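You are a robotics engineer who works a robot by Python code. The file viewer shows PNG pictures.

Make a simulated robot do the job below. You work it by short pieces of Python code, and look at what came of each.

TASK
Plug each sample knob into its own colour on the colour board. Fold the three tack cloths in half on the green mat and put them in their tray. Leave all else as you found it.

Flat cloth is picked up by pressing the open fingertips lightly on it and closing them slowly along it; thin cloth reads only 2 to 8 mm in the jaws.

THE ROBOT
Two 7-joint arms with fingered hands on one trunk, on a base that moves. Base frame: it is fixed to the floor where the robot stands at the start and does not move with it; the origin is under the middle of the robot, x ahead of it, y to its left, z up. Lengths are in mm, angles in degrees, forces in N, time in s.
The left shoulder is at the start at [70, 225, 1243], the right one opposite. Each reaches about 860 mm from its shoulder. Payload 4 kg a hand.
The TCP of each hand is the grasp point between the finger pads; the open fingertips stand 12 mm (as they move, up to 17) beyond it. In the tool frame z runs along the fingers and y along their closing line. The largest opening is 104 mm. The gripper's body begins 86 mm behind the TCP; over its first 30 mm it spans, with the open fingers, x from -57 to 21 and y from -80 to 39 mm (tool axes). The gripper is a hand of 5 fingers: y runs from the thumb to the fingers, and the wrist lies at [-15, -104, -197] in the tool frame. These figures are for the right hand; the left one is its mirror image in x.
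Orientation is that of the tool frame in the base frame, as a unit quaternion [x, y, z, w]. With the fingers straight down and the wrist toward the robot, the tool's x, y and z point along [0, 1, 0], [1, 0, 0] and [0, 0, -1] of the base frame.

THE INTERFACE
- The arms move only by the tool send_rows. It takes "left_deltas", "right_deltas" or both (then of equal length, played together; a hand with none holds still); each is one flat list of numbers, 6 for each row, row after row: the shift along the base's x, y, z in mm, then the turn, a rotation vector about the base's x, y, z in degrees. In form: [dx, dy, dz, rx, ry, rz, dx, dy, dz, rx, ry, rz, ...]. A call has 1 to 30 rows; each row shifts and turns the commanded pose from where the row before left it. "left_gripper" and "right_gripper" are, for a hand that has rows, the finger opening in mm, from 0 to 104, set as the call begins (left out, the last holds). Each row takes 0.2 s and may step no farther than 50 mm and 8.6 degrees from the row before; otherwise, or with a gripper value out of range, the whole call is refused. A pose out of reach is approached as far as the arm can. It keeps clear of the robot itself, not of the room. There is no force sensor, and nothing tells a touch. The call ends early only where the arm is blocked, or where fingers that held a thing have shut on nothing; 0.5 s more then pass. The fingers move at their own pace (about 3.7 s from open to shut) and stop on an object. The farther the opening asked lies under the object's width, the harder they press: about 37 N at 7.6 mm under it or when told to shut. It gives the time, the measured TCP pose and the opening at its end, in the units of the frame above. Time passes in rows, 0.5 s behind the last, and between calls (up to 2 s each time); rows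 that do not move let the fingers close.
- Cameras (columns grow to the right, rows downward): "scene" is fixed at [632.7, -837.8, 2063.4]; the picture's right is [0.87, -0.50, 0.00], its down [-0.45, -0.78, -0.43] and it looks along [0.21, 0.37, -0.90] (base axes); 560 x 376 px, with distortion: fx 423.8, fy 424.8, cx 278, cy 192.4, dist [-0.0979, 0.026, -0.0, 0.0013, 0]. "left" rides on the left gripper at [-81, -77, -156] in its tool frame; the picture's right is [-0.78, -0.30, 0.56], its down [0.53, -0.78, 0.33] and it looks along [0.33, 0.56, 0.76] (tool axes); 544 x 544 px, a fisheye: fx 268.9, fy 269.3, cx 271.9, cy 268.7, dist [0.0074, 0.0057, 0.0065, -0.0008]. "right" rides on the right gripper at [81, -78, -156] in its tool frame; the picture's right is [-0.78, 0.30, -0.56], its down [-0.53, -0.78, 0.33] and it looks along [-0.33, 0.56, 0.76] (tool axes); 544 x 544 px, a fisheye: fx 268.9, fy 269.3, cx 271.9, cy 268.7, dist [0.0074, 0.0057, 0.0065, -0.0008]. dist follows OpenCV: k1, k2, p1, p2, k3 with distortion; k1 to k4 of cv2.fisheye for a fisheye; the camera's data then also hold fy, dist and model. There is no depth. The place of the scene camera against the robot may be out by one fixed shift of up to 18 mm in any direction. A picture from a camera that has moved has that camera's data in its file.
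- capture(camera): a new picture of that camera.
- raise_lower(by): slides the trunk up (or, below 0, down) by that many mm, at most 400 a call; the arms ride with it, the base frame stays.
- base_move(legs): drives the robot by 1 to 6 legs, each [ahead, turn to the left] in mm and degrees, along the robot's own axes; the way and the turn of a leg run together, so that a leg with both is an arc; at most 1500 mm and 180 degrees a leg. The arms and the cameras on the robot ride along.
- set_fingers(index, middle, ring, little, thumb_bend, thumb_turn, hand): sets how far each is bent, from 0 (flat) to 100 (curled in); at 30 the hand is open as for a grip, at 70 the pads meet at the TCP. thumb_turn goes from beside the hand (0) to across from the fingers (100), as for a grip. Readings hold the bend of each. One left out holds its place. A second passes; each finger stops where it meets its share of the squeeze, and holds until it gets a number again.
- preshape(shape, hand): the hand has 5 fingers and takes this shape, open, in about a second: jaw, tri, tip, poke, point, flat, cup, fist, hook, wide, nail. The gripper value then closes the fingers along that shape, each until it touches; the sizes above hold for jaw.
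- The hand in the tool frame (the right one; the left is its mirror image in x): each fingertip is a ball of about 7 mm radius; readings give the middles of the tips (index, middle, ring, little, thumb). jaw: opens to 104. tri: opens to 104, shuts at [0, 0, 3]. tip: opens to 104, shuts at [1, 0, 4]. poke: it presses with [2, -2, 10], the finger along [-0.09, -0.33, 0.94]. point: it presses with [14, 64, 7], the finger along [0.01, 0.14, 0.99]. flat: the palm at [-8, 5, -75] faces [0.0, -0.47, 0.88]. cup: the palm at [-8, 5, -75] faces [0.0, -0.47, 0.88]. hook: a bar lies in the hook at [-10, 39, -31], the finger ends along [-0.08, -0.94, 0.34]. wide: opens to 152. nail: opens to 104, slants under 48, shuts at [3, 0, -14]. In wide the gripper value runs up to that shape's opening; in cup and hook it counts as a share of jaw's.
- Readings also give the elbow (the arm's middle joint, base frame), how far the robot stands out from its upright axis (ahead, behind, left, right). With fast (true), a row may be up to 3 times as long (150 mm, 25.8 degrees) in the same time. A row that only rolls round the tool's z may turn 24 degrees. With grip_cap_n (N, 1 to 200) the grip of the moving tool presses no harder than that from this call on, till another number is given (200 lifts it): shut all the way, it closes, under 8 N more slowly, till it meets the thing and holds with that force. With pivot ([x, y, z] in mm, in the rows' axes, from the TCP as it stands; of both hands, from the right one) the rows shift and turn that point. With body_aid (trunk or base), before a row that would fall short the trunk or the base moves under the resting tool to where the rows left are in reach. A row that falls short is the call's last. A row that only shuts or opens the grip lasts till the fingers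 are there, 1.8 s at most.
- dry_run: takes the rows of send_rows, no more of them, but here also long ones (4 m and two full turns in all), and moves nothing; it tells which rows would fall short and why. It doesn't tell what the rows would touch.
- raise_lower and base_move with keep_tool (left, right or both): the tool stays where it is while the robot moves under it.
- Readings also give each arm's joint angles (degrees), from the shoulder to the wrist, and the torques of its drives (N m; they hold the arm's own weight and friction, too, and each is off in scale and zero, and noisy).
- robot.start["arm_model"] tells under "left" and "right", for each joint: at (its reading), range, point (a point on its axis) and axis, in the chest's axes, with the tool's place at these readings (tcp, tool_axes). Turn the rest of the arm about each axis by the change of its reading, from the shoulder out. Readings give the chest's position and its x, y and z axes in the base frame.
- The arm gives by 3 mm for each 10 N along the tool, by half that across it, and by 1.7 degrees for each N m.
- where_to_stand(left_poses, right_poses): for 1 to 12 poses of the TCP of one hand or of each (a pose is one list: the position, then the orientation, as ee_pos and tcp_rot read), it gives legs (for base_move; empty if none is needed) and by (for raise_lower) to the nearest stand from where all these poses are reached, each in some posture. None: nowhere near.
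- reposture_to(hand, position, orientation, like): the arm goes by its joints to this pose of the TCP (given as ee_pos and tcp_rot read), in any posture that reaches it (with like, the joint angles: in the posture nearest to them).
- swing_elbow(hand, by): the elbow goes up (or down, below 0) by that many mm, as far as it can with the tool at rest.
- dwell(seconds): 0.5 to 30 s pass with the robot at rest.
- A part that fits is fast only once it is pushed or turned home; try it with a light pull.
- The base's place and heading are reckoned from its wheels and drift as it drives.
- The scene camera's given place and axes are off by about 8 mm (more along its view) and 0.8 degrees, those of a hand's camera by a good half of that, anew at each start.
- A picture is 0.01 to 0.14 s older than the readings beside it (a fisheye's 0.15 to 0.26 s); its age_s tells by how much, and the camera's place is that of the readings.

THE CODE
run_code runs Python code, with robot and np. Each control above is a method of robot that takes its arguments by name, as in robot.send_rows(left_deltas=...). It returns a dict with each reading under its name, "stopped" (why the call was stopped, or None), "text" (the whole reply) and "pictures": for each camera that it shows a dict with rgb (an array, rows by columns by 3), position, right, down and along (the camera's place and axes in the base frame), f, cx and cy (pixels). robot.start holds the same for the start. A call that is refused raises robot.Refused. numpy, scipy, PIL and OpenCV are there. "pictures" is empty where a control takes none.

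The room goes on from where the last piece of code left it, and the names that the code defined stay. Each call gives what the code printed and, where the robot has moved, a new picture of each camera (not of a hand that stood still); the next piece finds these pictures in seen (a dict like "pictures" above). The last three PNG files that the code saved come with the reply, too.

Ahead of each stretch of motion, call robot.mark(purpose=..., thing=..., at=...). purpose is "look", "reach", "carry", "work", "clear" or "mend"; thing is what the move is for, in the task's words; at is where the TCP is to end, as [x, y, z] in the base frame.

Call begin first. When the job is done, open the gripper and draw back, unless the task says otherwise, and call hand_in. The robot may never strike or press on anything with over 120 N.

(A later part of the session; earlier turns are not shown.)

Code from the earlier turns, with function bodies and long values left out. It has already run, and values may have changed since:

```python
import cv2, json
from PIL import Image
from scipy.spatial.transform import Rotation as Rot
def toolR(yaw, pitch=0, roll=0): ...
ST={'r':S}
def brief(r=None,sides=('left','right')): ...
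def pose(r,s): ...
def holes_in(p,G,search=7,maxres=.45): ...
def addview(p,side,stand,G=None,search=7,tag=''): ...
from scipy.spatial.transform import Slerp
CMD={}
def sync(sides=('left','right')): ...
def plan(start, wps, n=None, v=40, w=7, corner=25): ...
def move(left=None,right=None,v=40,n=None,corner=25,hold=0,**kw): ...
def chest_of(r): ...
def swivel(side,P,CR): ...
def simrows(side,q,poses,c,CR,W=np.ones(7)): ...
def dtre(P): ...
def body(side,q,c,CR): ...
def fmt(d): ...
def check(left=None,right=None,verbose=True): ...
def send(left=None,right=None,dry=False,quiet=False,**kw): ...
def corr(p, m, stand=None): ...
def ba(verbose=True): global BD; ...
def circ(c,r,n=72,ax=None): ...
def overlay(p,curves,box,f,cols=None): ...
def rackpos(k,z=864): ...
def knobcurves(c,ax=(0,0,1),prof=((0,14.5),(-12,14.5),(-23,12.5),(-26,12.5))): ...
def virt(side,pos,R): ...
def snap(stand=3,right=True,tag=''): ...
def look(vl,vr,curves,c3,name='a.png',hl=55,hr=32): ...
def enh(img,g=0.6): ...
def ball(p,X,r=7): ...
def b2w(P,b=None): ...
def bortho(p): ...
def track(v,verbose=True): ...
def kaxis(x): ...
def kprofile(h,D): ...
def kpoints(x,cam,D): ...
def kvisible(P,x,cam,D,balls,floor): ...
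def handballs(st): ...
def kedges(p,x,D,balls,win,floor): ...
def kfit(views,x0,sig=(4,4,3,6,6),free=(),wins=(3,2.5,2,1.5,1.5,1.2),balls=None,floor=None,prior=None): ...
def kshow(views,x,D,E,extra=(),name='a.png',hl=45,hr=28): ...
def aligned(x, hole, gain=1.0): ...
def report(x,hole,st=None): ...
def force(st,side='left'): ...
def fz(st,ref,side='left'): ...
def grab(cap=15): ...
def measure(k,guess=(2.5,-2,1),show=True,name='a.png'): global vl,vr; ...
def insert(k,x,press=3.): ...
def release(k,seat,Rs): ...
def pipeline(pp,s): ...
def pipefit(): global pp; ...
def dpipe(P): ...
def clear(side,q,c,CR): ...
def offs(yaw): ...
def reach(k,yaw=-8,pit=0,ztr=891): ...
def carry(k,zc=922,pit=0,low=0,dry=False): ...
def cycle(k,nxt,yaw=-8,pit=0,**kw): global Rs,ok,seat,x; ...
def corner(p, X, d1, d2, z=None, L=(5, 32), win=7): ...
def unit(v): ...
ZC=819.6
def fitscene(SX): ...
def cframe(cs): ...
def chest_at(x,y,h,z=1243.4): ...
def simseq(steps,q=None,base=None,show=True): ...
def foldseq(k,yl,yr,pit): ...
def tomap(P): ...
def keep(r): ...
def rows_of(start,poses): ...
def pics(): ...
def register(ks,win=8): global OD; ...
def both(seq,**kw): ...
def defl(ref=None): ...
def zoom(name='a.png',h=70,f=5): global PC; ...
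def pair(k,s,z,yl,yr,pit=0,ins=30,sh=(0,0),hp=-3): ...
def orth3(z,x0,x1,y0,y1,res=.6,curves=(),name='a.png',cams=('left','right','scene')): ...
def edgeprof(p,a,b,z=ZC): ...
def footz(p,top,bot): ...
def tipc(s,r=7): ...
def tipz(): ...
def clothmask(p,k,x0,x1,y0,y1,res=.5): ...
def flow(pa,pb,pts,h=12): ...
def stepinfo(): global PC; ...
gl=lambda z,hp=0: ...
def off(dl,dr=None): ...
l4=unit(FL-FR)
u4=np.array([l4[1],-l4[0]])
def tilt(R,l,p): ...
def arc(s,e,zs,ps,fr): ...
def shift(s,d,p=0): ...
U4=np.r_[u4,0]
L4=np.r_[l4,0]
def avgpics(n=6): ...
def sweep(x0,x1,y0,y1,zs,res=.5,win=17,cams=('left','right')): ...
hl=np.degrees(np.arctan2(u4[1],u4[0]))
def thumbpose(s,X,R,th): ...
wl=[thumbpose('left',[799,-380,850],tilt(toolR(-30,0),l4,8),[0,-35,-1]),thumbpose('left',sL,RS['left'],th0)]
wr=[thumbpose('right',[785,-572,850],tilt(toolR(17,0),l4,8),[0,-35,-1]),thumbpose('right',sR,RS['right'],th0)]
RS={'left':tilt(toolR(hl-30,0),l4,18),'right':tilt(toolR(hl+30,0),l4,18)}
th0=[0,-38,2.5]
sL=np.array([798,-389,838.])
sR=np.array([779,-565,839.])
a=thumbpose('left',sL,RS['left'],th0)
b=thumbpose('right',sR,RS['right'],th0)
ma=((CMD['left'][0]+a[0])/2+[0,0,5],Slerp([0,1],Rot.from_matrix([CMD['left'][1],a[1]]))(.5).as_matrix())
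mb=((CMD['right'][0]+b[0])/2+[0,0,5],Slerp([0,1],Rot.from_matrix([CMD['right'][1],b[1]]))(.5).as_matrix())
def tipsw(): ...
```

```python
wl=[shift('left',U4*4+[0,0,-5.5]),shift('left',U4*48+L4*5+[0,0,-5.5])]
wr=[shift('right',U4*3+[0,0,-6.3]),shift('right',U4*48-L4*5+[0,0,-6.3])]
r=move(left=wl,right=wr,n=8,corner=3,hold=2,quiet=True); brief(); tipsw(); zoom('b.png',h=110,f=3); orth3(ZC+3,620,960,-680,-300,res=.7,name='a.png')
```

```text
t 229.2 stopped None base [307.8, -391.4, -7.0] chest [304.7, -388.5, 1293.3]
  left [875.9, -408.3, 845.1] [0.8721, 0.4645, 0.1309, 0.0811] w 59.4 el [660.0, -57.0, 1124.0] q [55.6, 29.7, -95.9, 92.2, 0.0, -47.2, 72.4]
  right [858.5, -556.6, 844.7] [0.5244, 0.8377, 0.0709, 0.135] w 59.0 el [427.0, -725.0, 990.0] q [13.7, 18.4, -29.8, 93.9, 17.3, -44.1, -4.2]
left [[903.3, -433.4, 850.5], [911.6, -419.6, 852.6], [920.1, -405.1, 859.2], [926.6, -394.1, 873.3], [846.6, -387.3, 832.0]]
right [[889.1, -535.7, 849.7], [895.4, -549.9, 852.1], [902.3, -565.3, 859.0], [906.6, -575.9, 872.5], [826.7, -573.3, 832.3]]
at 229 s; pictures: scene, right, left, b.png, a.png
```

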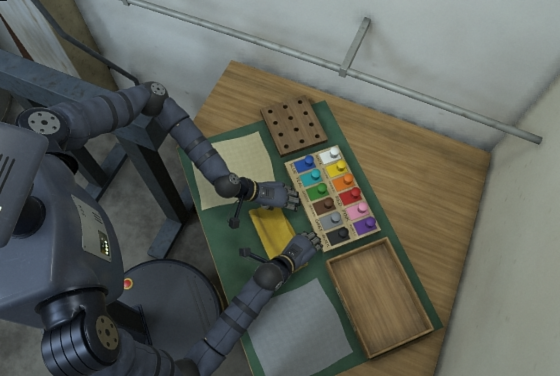

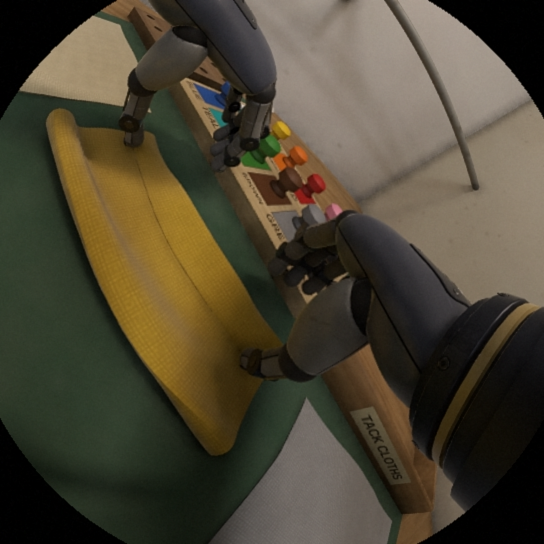

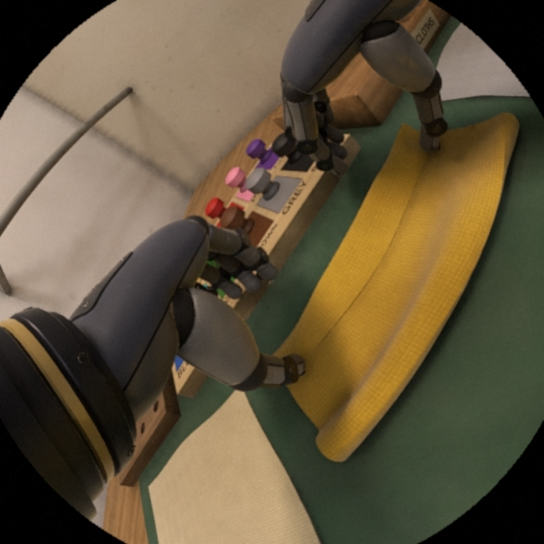

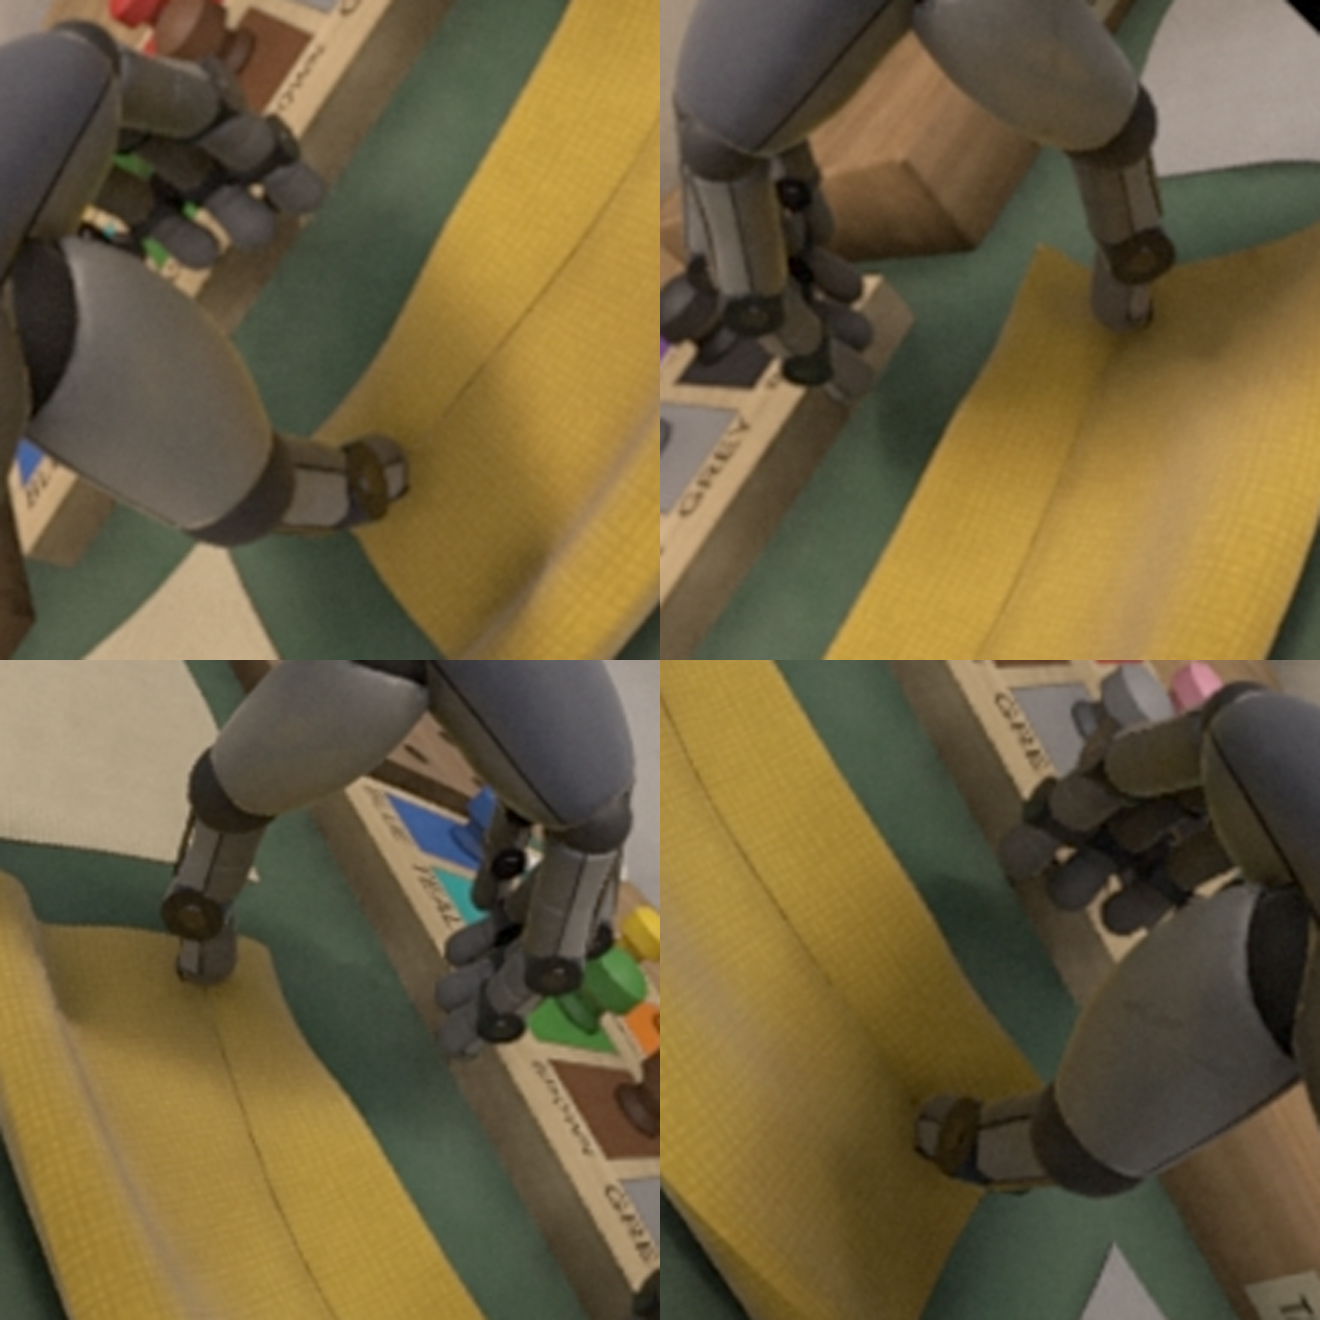

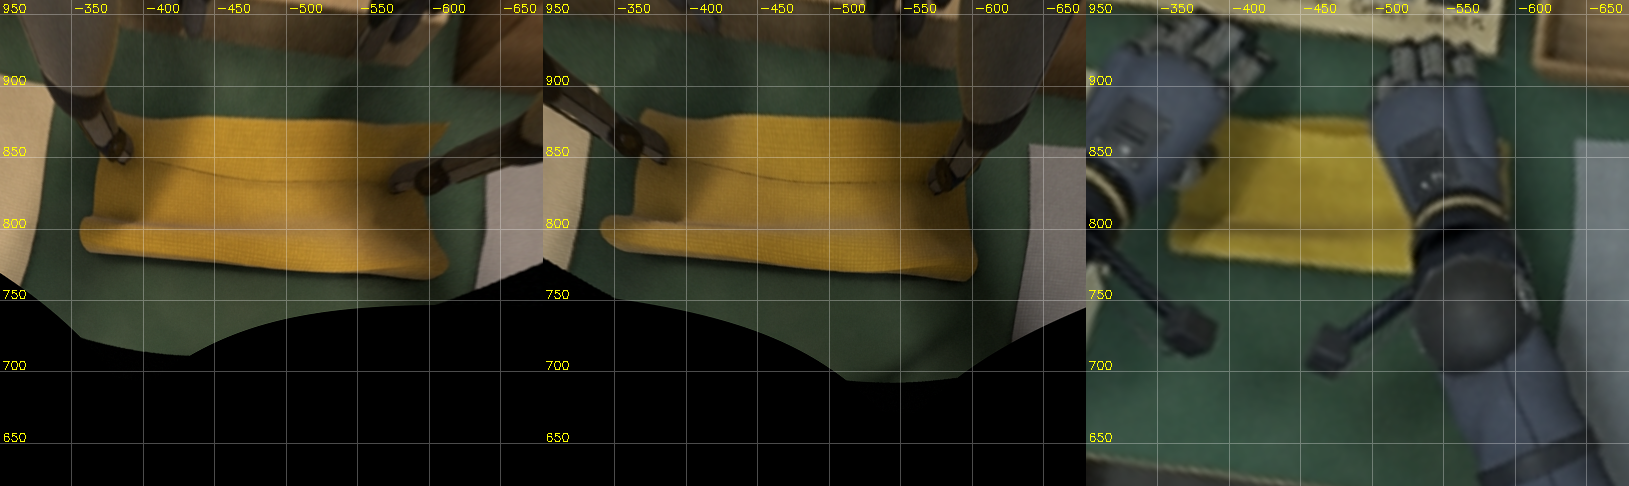

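```python
PC=avgpics(8)
def crop(s,x0,x1,y0,y1,f): return cv2.resize(enh(PC[s]['rgb'][y0:y1,x0:x1],.8),None,fx=f,fy=f,interpolation=cv2.INTER_CUBIC)
A=np.hstack([crop('right',30,180,90,200,5),crop('left',385,535,95,205,5)])
B=np.hstack([crop('right',150,300,320,470,5),crop('left',255,405,330,480,5)])
Image.fromarray(np.vstack([A,B])).save('a.png')
```

```text
at 229 s; pictures: a.png
```

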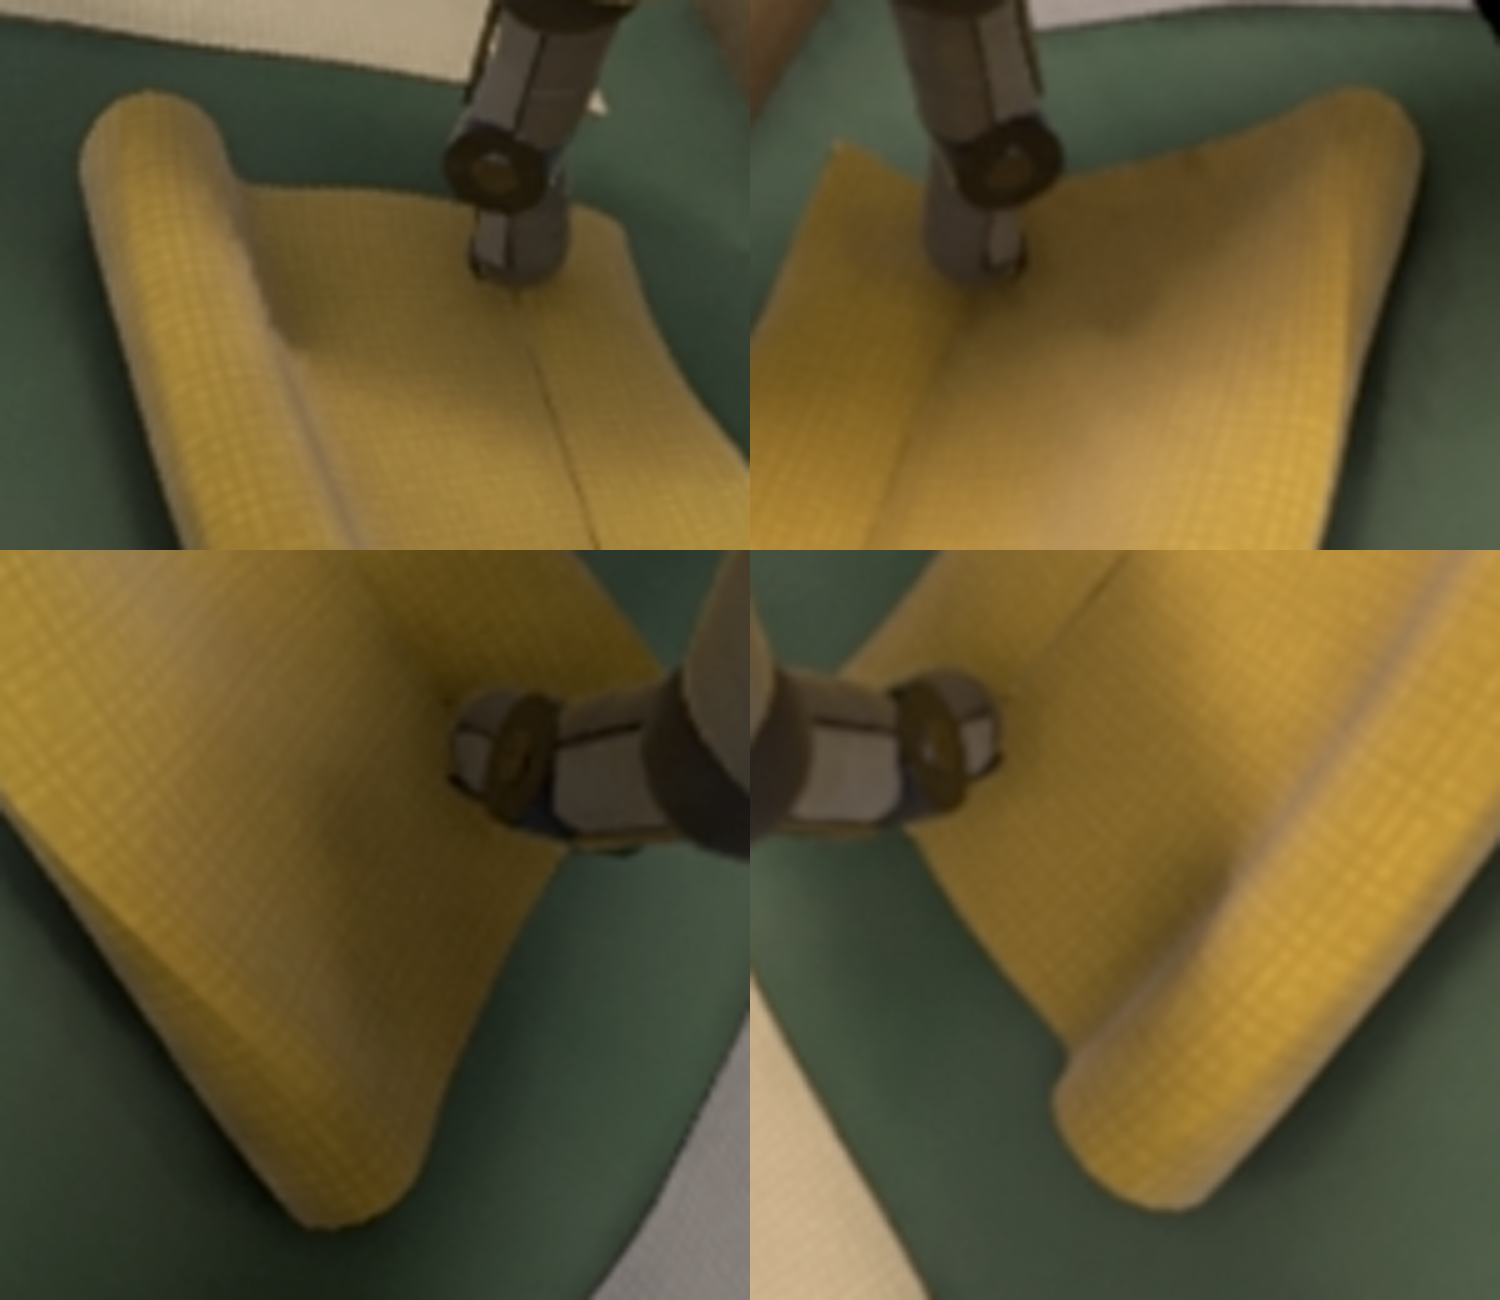

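```python
hy=-5.5
pL=(np.array([791,-386,837.]),toolR(hy-19,0)); pR=(np.array([773,-571,837.]),toolR(hy+19,0))
def mid(A,B,f,dz=0,d=(0,0,0)): return (A[0]+(B[0]-A[0])*f+[0,0,dz]+np.array(d),Slerp([0,1],Rot.from_matrix([A[1],B[1]]))(f).as_matrix())
def ups(A,dz): return (A[0]+[0,0,dz],A[1])
wl=[ups(CMD['left'],20),mid(CMD['left'],pL,.6,30),ups(pL,26),pL]; wr=[ups(CMD['right'],20),mid(CMD['right'],pR,.6,30),ups(pR,26),pR]
move(left=wl,right=wr,v=22,corner=10,hold=1,dry=True)
```

```text
left tre 87 pipe 189 cab 441 wall 374 table 47 lim 37 | el [ 653.   -37.1 1128.5] sw 82
right tre 451 pipe 413 cab 84 wall 406 table 47 lim 35 | el [ 388.9 -718.4  980.5] sw 24
arms 25
[] every row is in reach
at 229 s; pictures: scene
```

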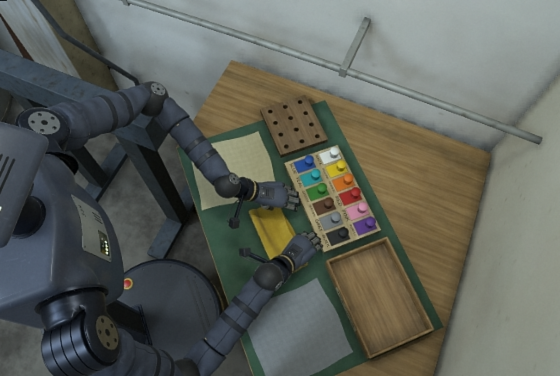

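```python
robot.mark(purpose='mend',thing='yellow tack cloth (take it by the fold to shake out the hem)',at=[float(v) for v in pL[0]])
r=move(left=wl,right=wr,v=22,corner=10,hold=2,lg=46,rg=46,quiet=True); brief(); tipsw(); zoom('b.png',h=110,f=3); orth3(ZC+3,620,960,-680,-300,res=.7,name='a.png')
```

```text
t 231.4 stopped None base [307.8, -391.4, -7.0] chest [304.7, -388.4, 1293.5]
  left [791.3, -385.9, 837.1] [0.8413, 0.5406, -0.002, -0.001] w 46.1 el [654.0, -37.0, 1130.0] q [55.7, 33.5, -96.0, 103.7, 18.2, -58.9, 74.3]
  right [772.7, -571.1, 836.9] [0.6185, 0.7858, -0.0, 0.001] w 45.7 el [389.0, -719.0, 981.0] q [6.3, 17.9, -25.1, 106.0, 13.7, -66.7, 9.2]
left [[814.9, -404.0, 832.6], [823.4, -389.0, 832.8], [830.0, -372.9, 837.4], [838.6, -361.5, 848.8], [762.8, -373.0, 834.2]]
right [[800.7, -558.8, 832.8], [804.5, -575.0, 833.0], [809.3, -591.4, 836.9], [814.5, -604.6, 848.9], [742.8, -578.4, 833.4]]
at 231 s; pictures: scene, right, left, b.png, a.png
```

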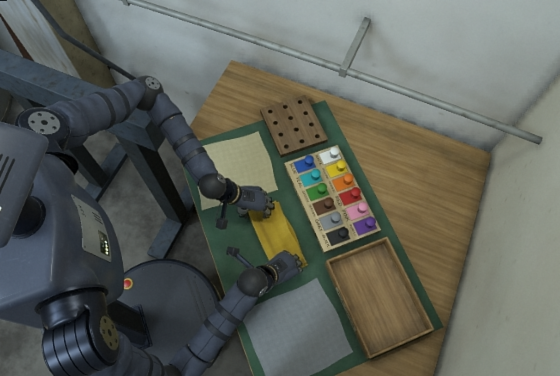

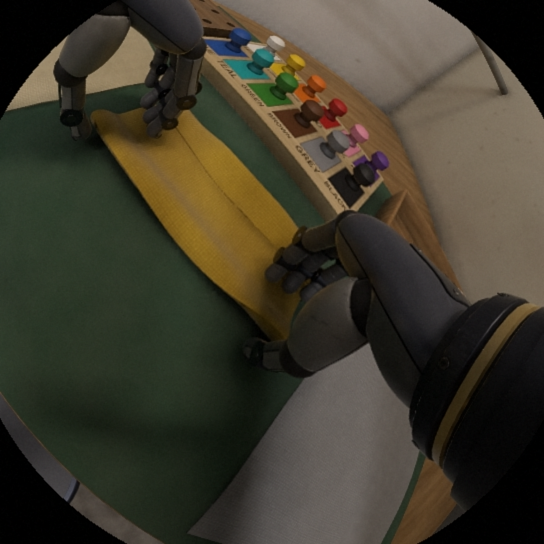

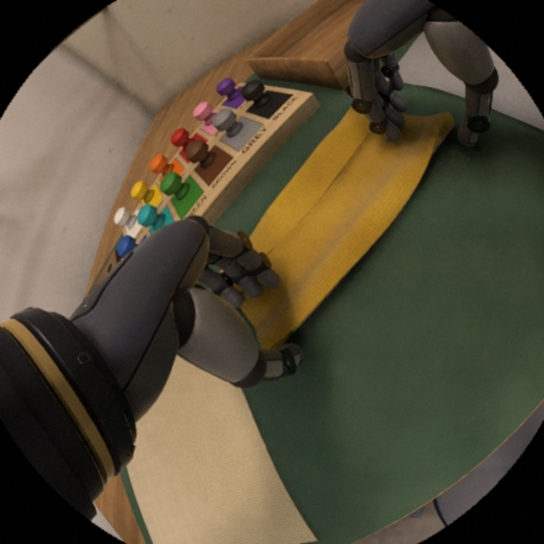

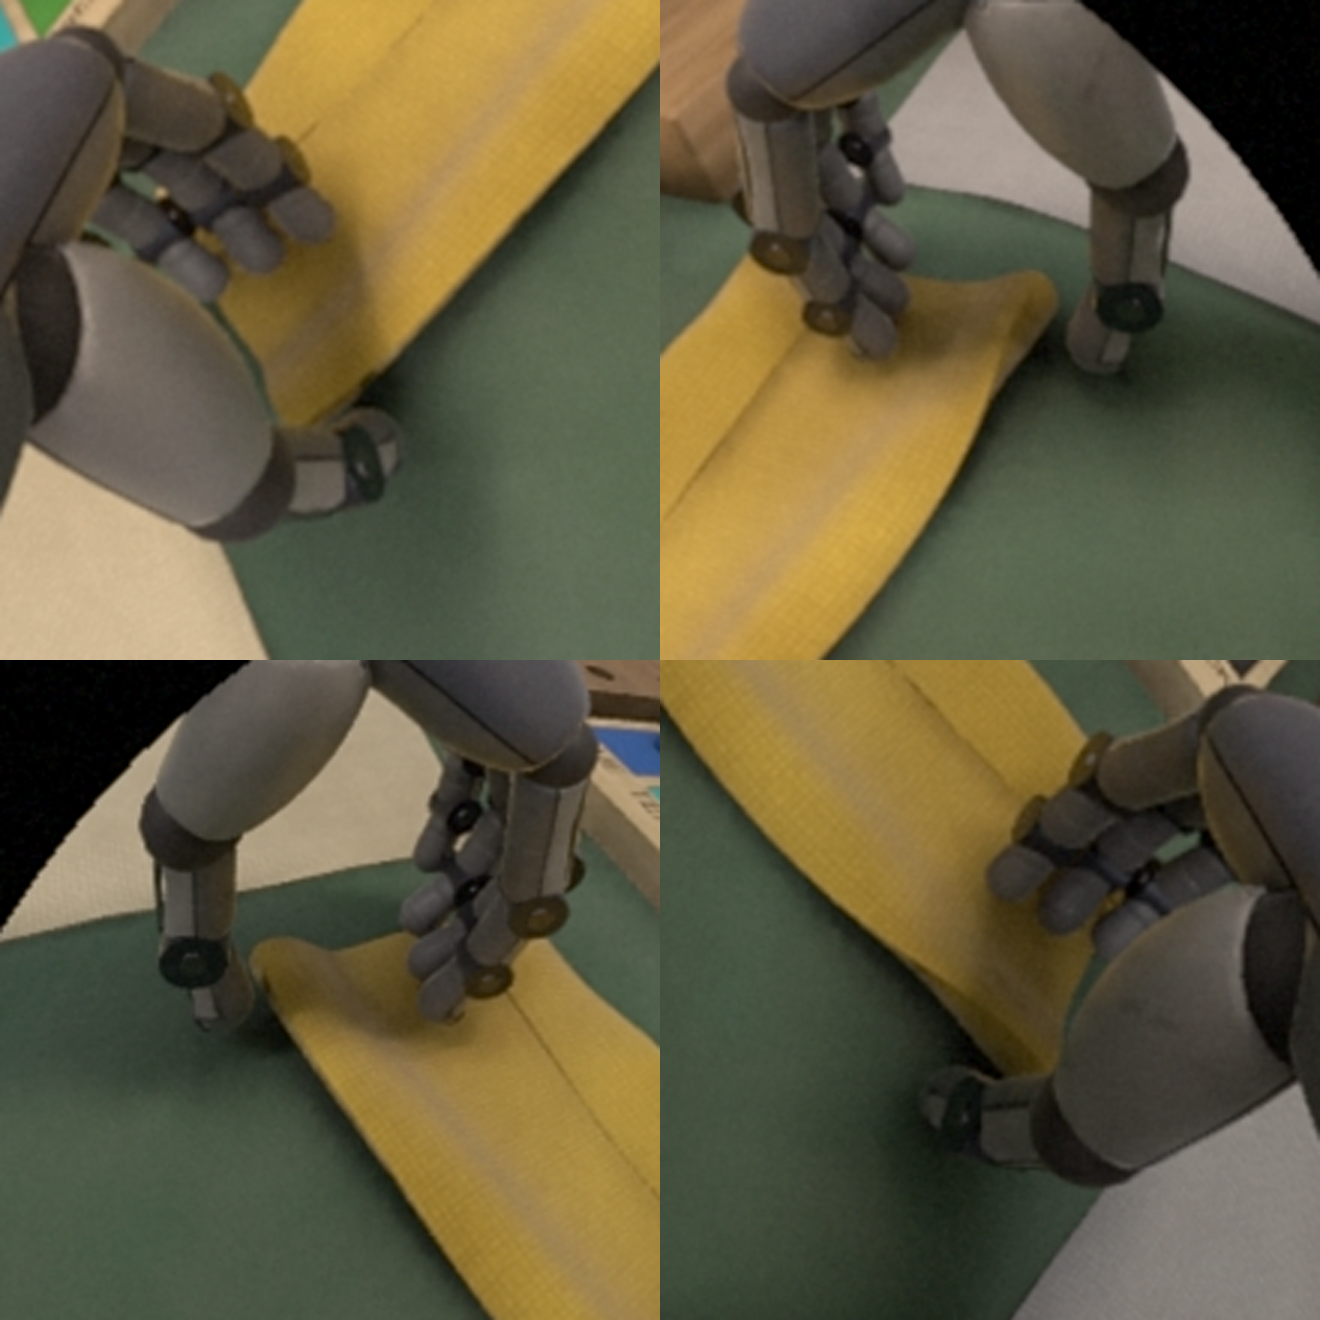

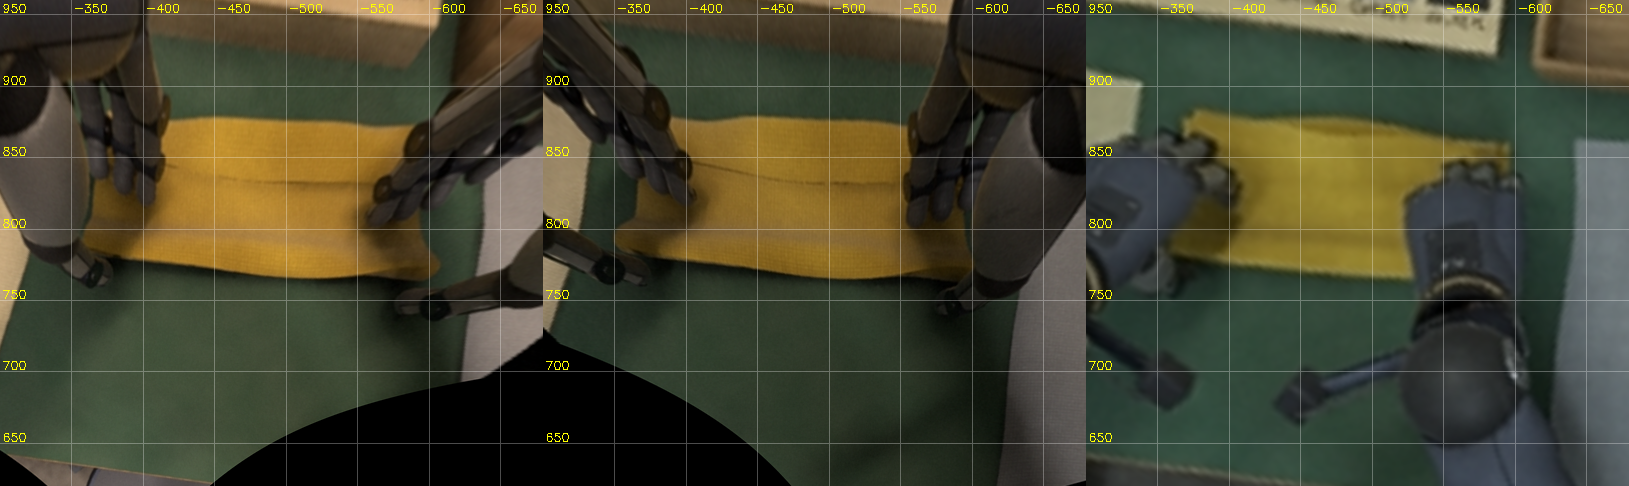

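```python
r=move(left=[shift('left',U4*0-L4*2+[0,0,-2.2])],right=[shift('right',U4*4+[0,0,-2.2])],n=3,hold=8,lg=0,rg=0,grip_cap_n=10,quiet=True); brief(); tipsw(); zoom('b.png',h=110,f=3)
```

```text
t 234.0 stopped None base [307.8, -391.4, -7.0] chest [303.9, -388.4, 1293.5]
  left [791.0, -388.2, 835.9] [0.8413, 0.5406, -0.001, -0.0] w 0.0 el [654.0, -39.0, 1129.0] q [55.5, 33.0, -95.9, 103.3, 18.0, -58.9, 74.4]
  right [776.5, -571.1, 836.5] [0.6185, 0.7858, 0.001, 0.001] w 0.0 el [393.0, -718.0, 981.0] q [7.0, 17.6, -25.1, 105.0, 13.9, -66.6, 9.0]
left [[789.7, -395.9, 832.5], [801.9, -381.7, 829.1], [802.6, -362.3, 835.7], [810.3, -351.4, 848.2], [778.9, -383.6, 832.4]]
right [[777.1, -564.9, 832.7], [781.1, -581.2, 832.0], [783.3, -598.1, 837.0], [788.1, -612.4, 849.4], [767.1, -573.6, 831.8]]
at 234 s; pictures: scene, right, left, b.png
```

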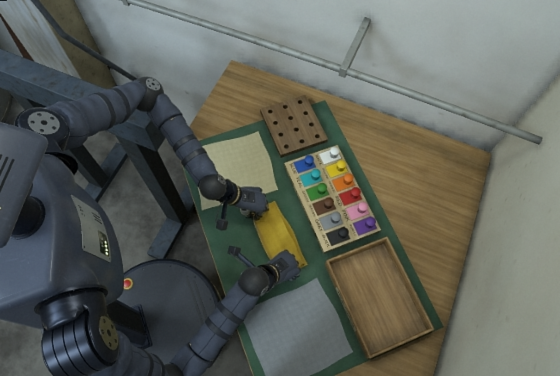

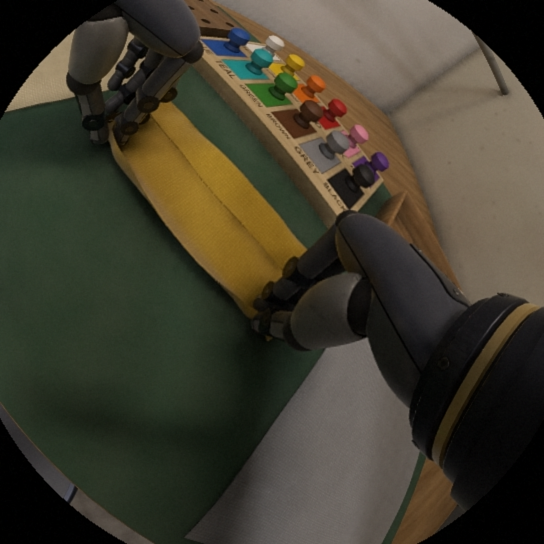

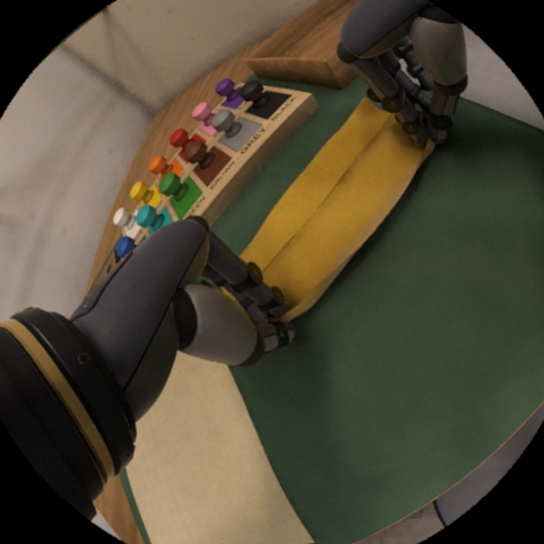

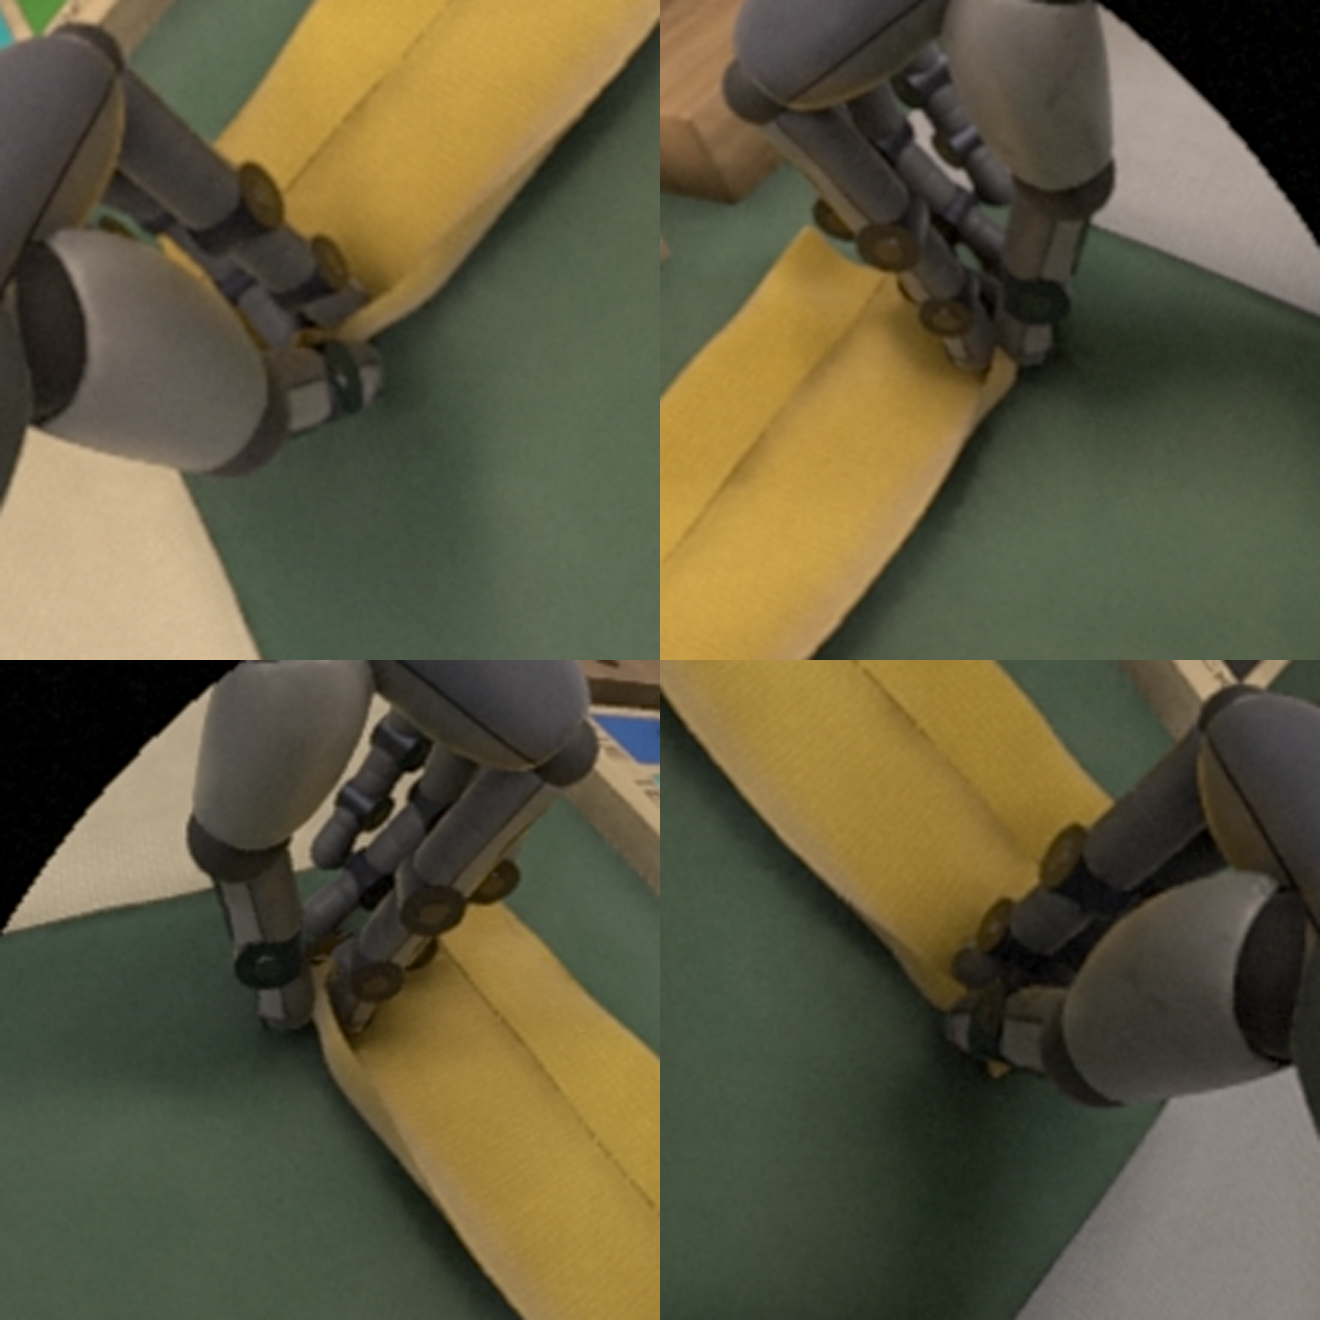

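```python
r=move(left=[shift('left',[0,0,16])],right=[shift('right',[0,0,16])],n=3,hold=2,quiet=True); brief(); tipsw(); zoom('b.png',h=110,f=3); orth3(ZC+3,620,960,-680,-300,res=.7,name='a.png')
```

```text
t 235.3 stopped None base [307.8, -391.4, -7.0] chest [305.0, -388.6, 1294.0]
  left [791.3, -388.2, 851.0] [0.8413, 0.5406, -0.001, -0.0] w 0.0 el [658.0, -36.0, 1138.0] q [57.4, 33.7, -96.2, 105.4, 19.7, -60.4, 74.5]
  right [777.5, -571.1, 850.6] [0.6185, 0.7858, -0.0, 0.001] w 0.0 el [396.0, -720.0, 983.0] q [7.6, 17.8, -24.8, 107.0, 14.3, -68.9, 9.3]
left [[791.0, -396.1, 846.2], [799.7, -380.6, 847.1], [802.9, -362.3, 850.8], [810.6, -351.4, 863.3], [780.7, -382.0, 847.4]]
right [[778.1, -564.9, 846.8], [782.1, -581.2, 846.1], [784.3, -598.1, 851.1], [789.1, -612.4, 863.6], [767.7, -571.4, 846.4]]
at 235 s; pictures: scene, right, left, b.png, a.png
```

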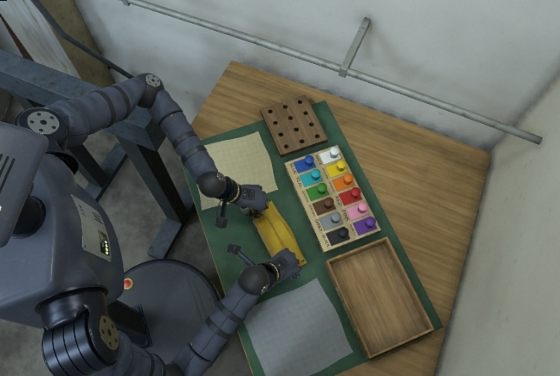

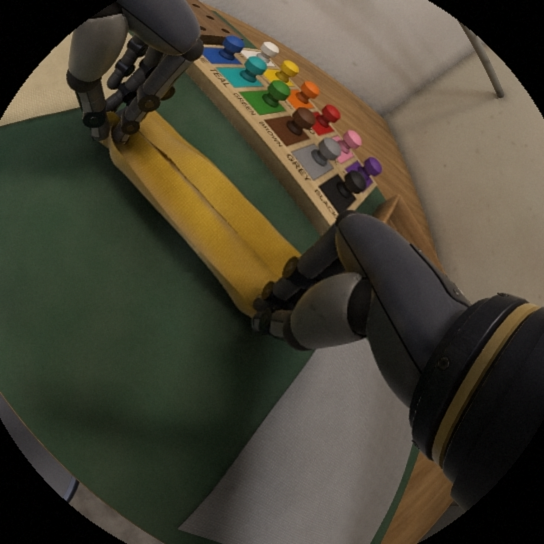

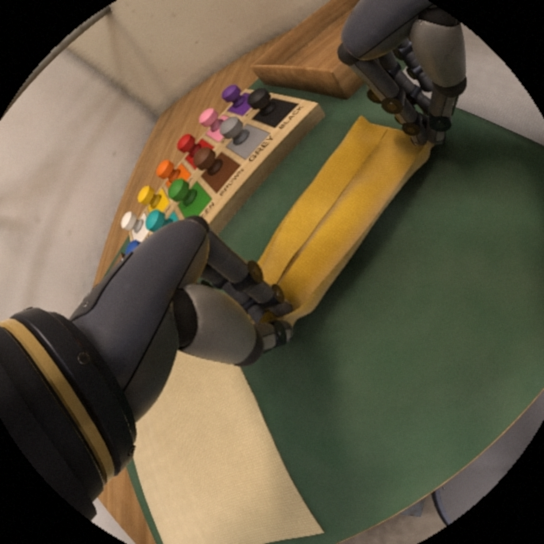

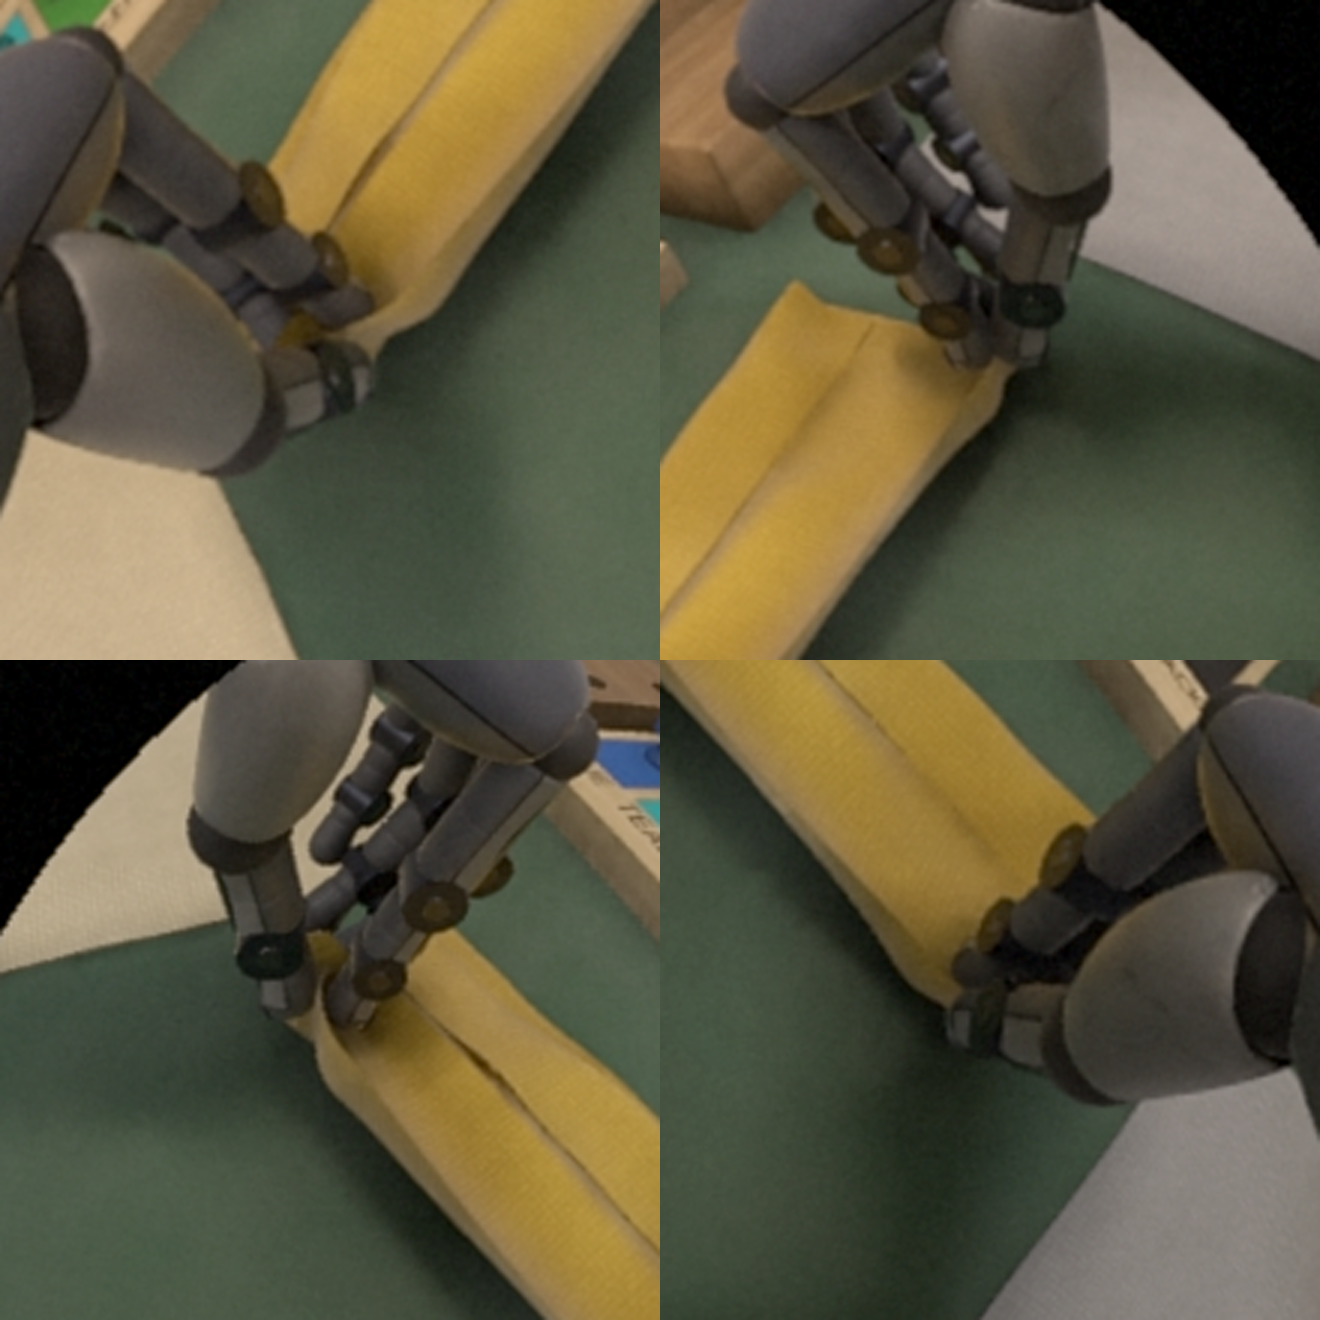

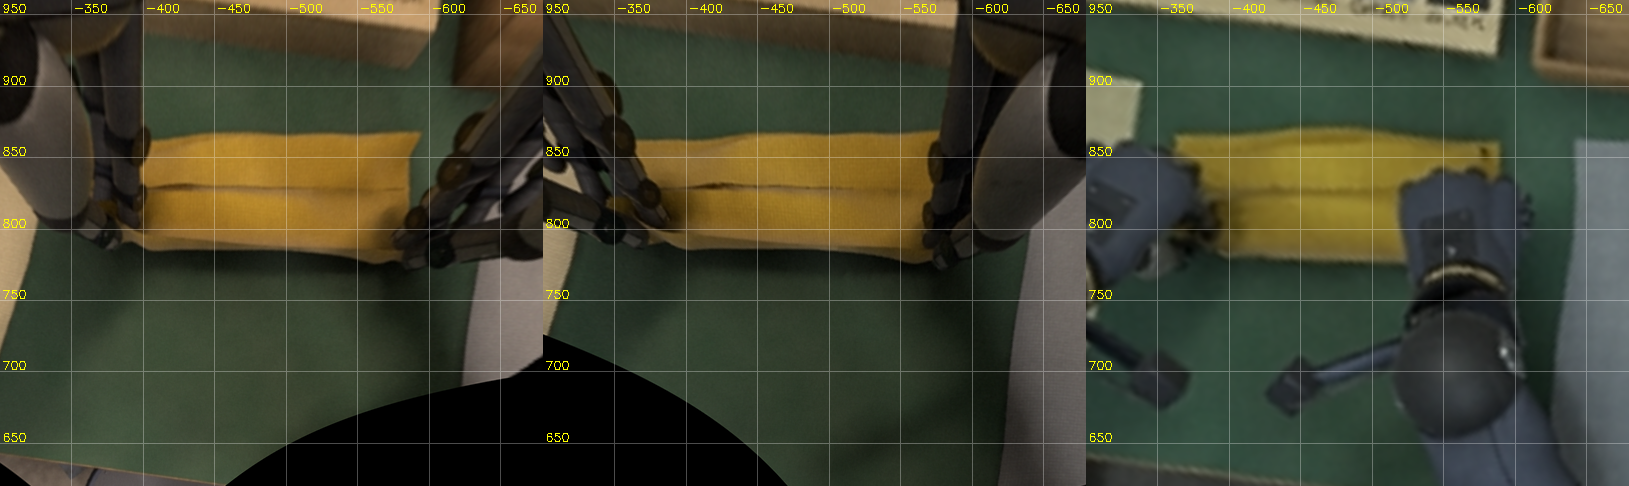

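```python
r=move(left=[shift('left',U4*35+L4*2+[0,0,135])],right=[shift('right',U4*38-L4*2+[0,0,135])],n=11,hold=3,quiet=True); brief(); PC=pics()
Image.fromarray(np.hstack([cv2.resize(enh(PC[s]['rgb'][60:480,(120 if s=='left' else 20):(524 if s=='left' else 424)],.8),None,fx=2,fy=2,interpolation=cv2.INTER_CUBIC) for s in('left','right')])).save('a.png')
```

```text
t 238.2 stopped None base [307.8, -391.4, -7.0] chest [304.8, -388.6, 1293.7]
  left [826.3, -388.8, 987.0] [0.8417, 0.5399, -0.001, -0.0] w 0.0 el [684.0, -27.0, 1209.0] q [72.2, 36.4, -89.2, 112.8, 39.6, -69.0, 66.4]
  right [815.1, -575.1, 986.0] [0.6196, 0.7849, 0.001, 0.001] w 0.0 el [483.0, -721.0, 1009.0] q [23.9, 16.1, -22.1, 113.3, 21.1, -90.9, 10.5]
at 238 s; pictures: scene, right, left, a.png
```

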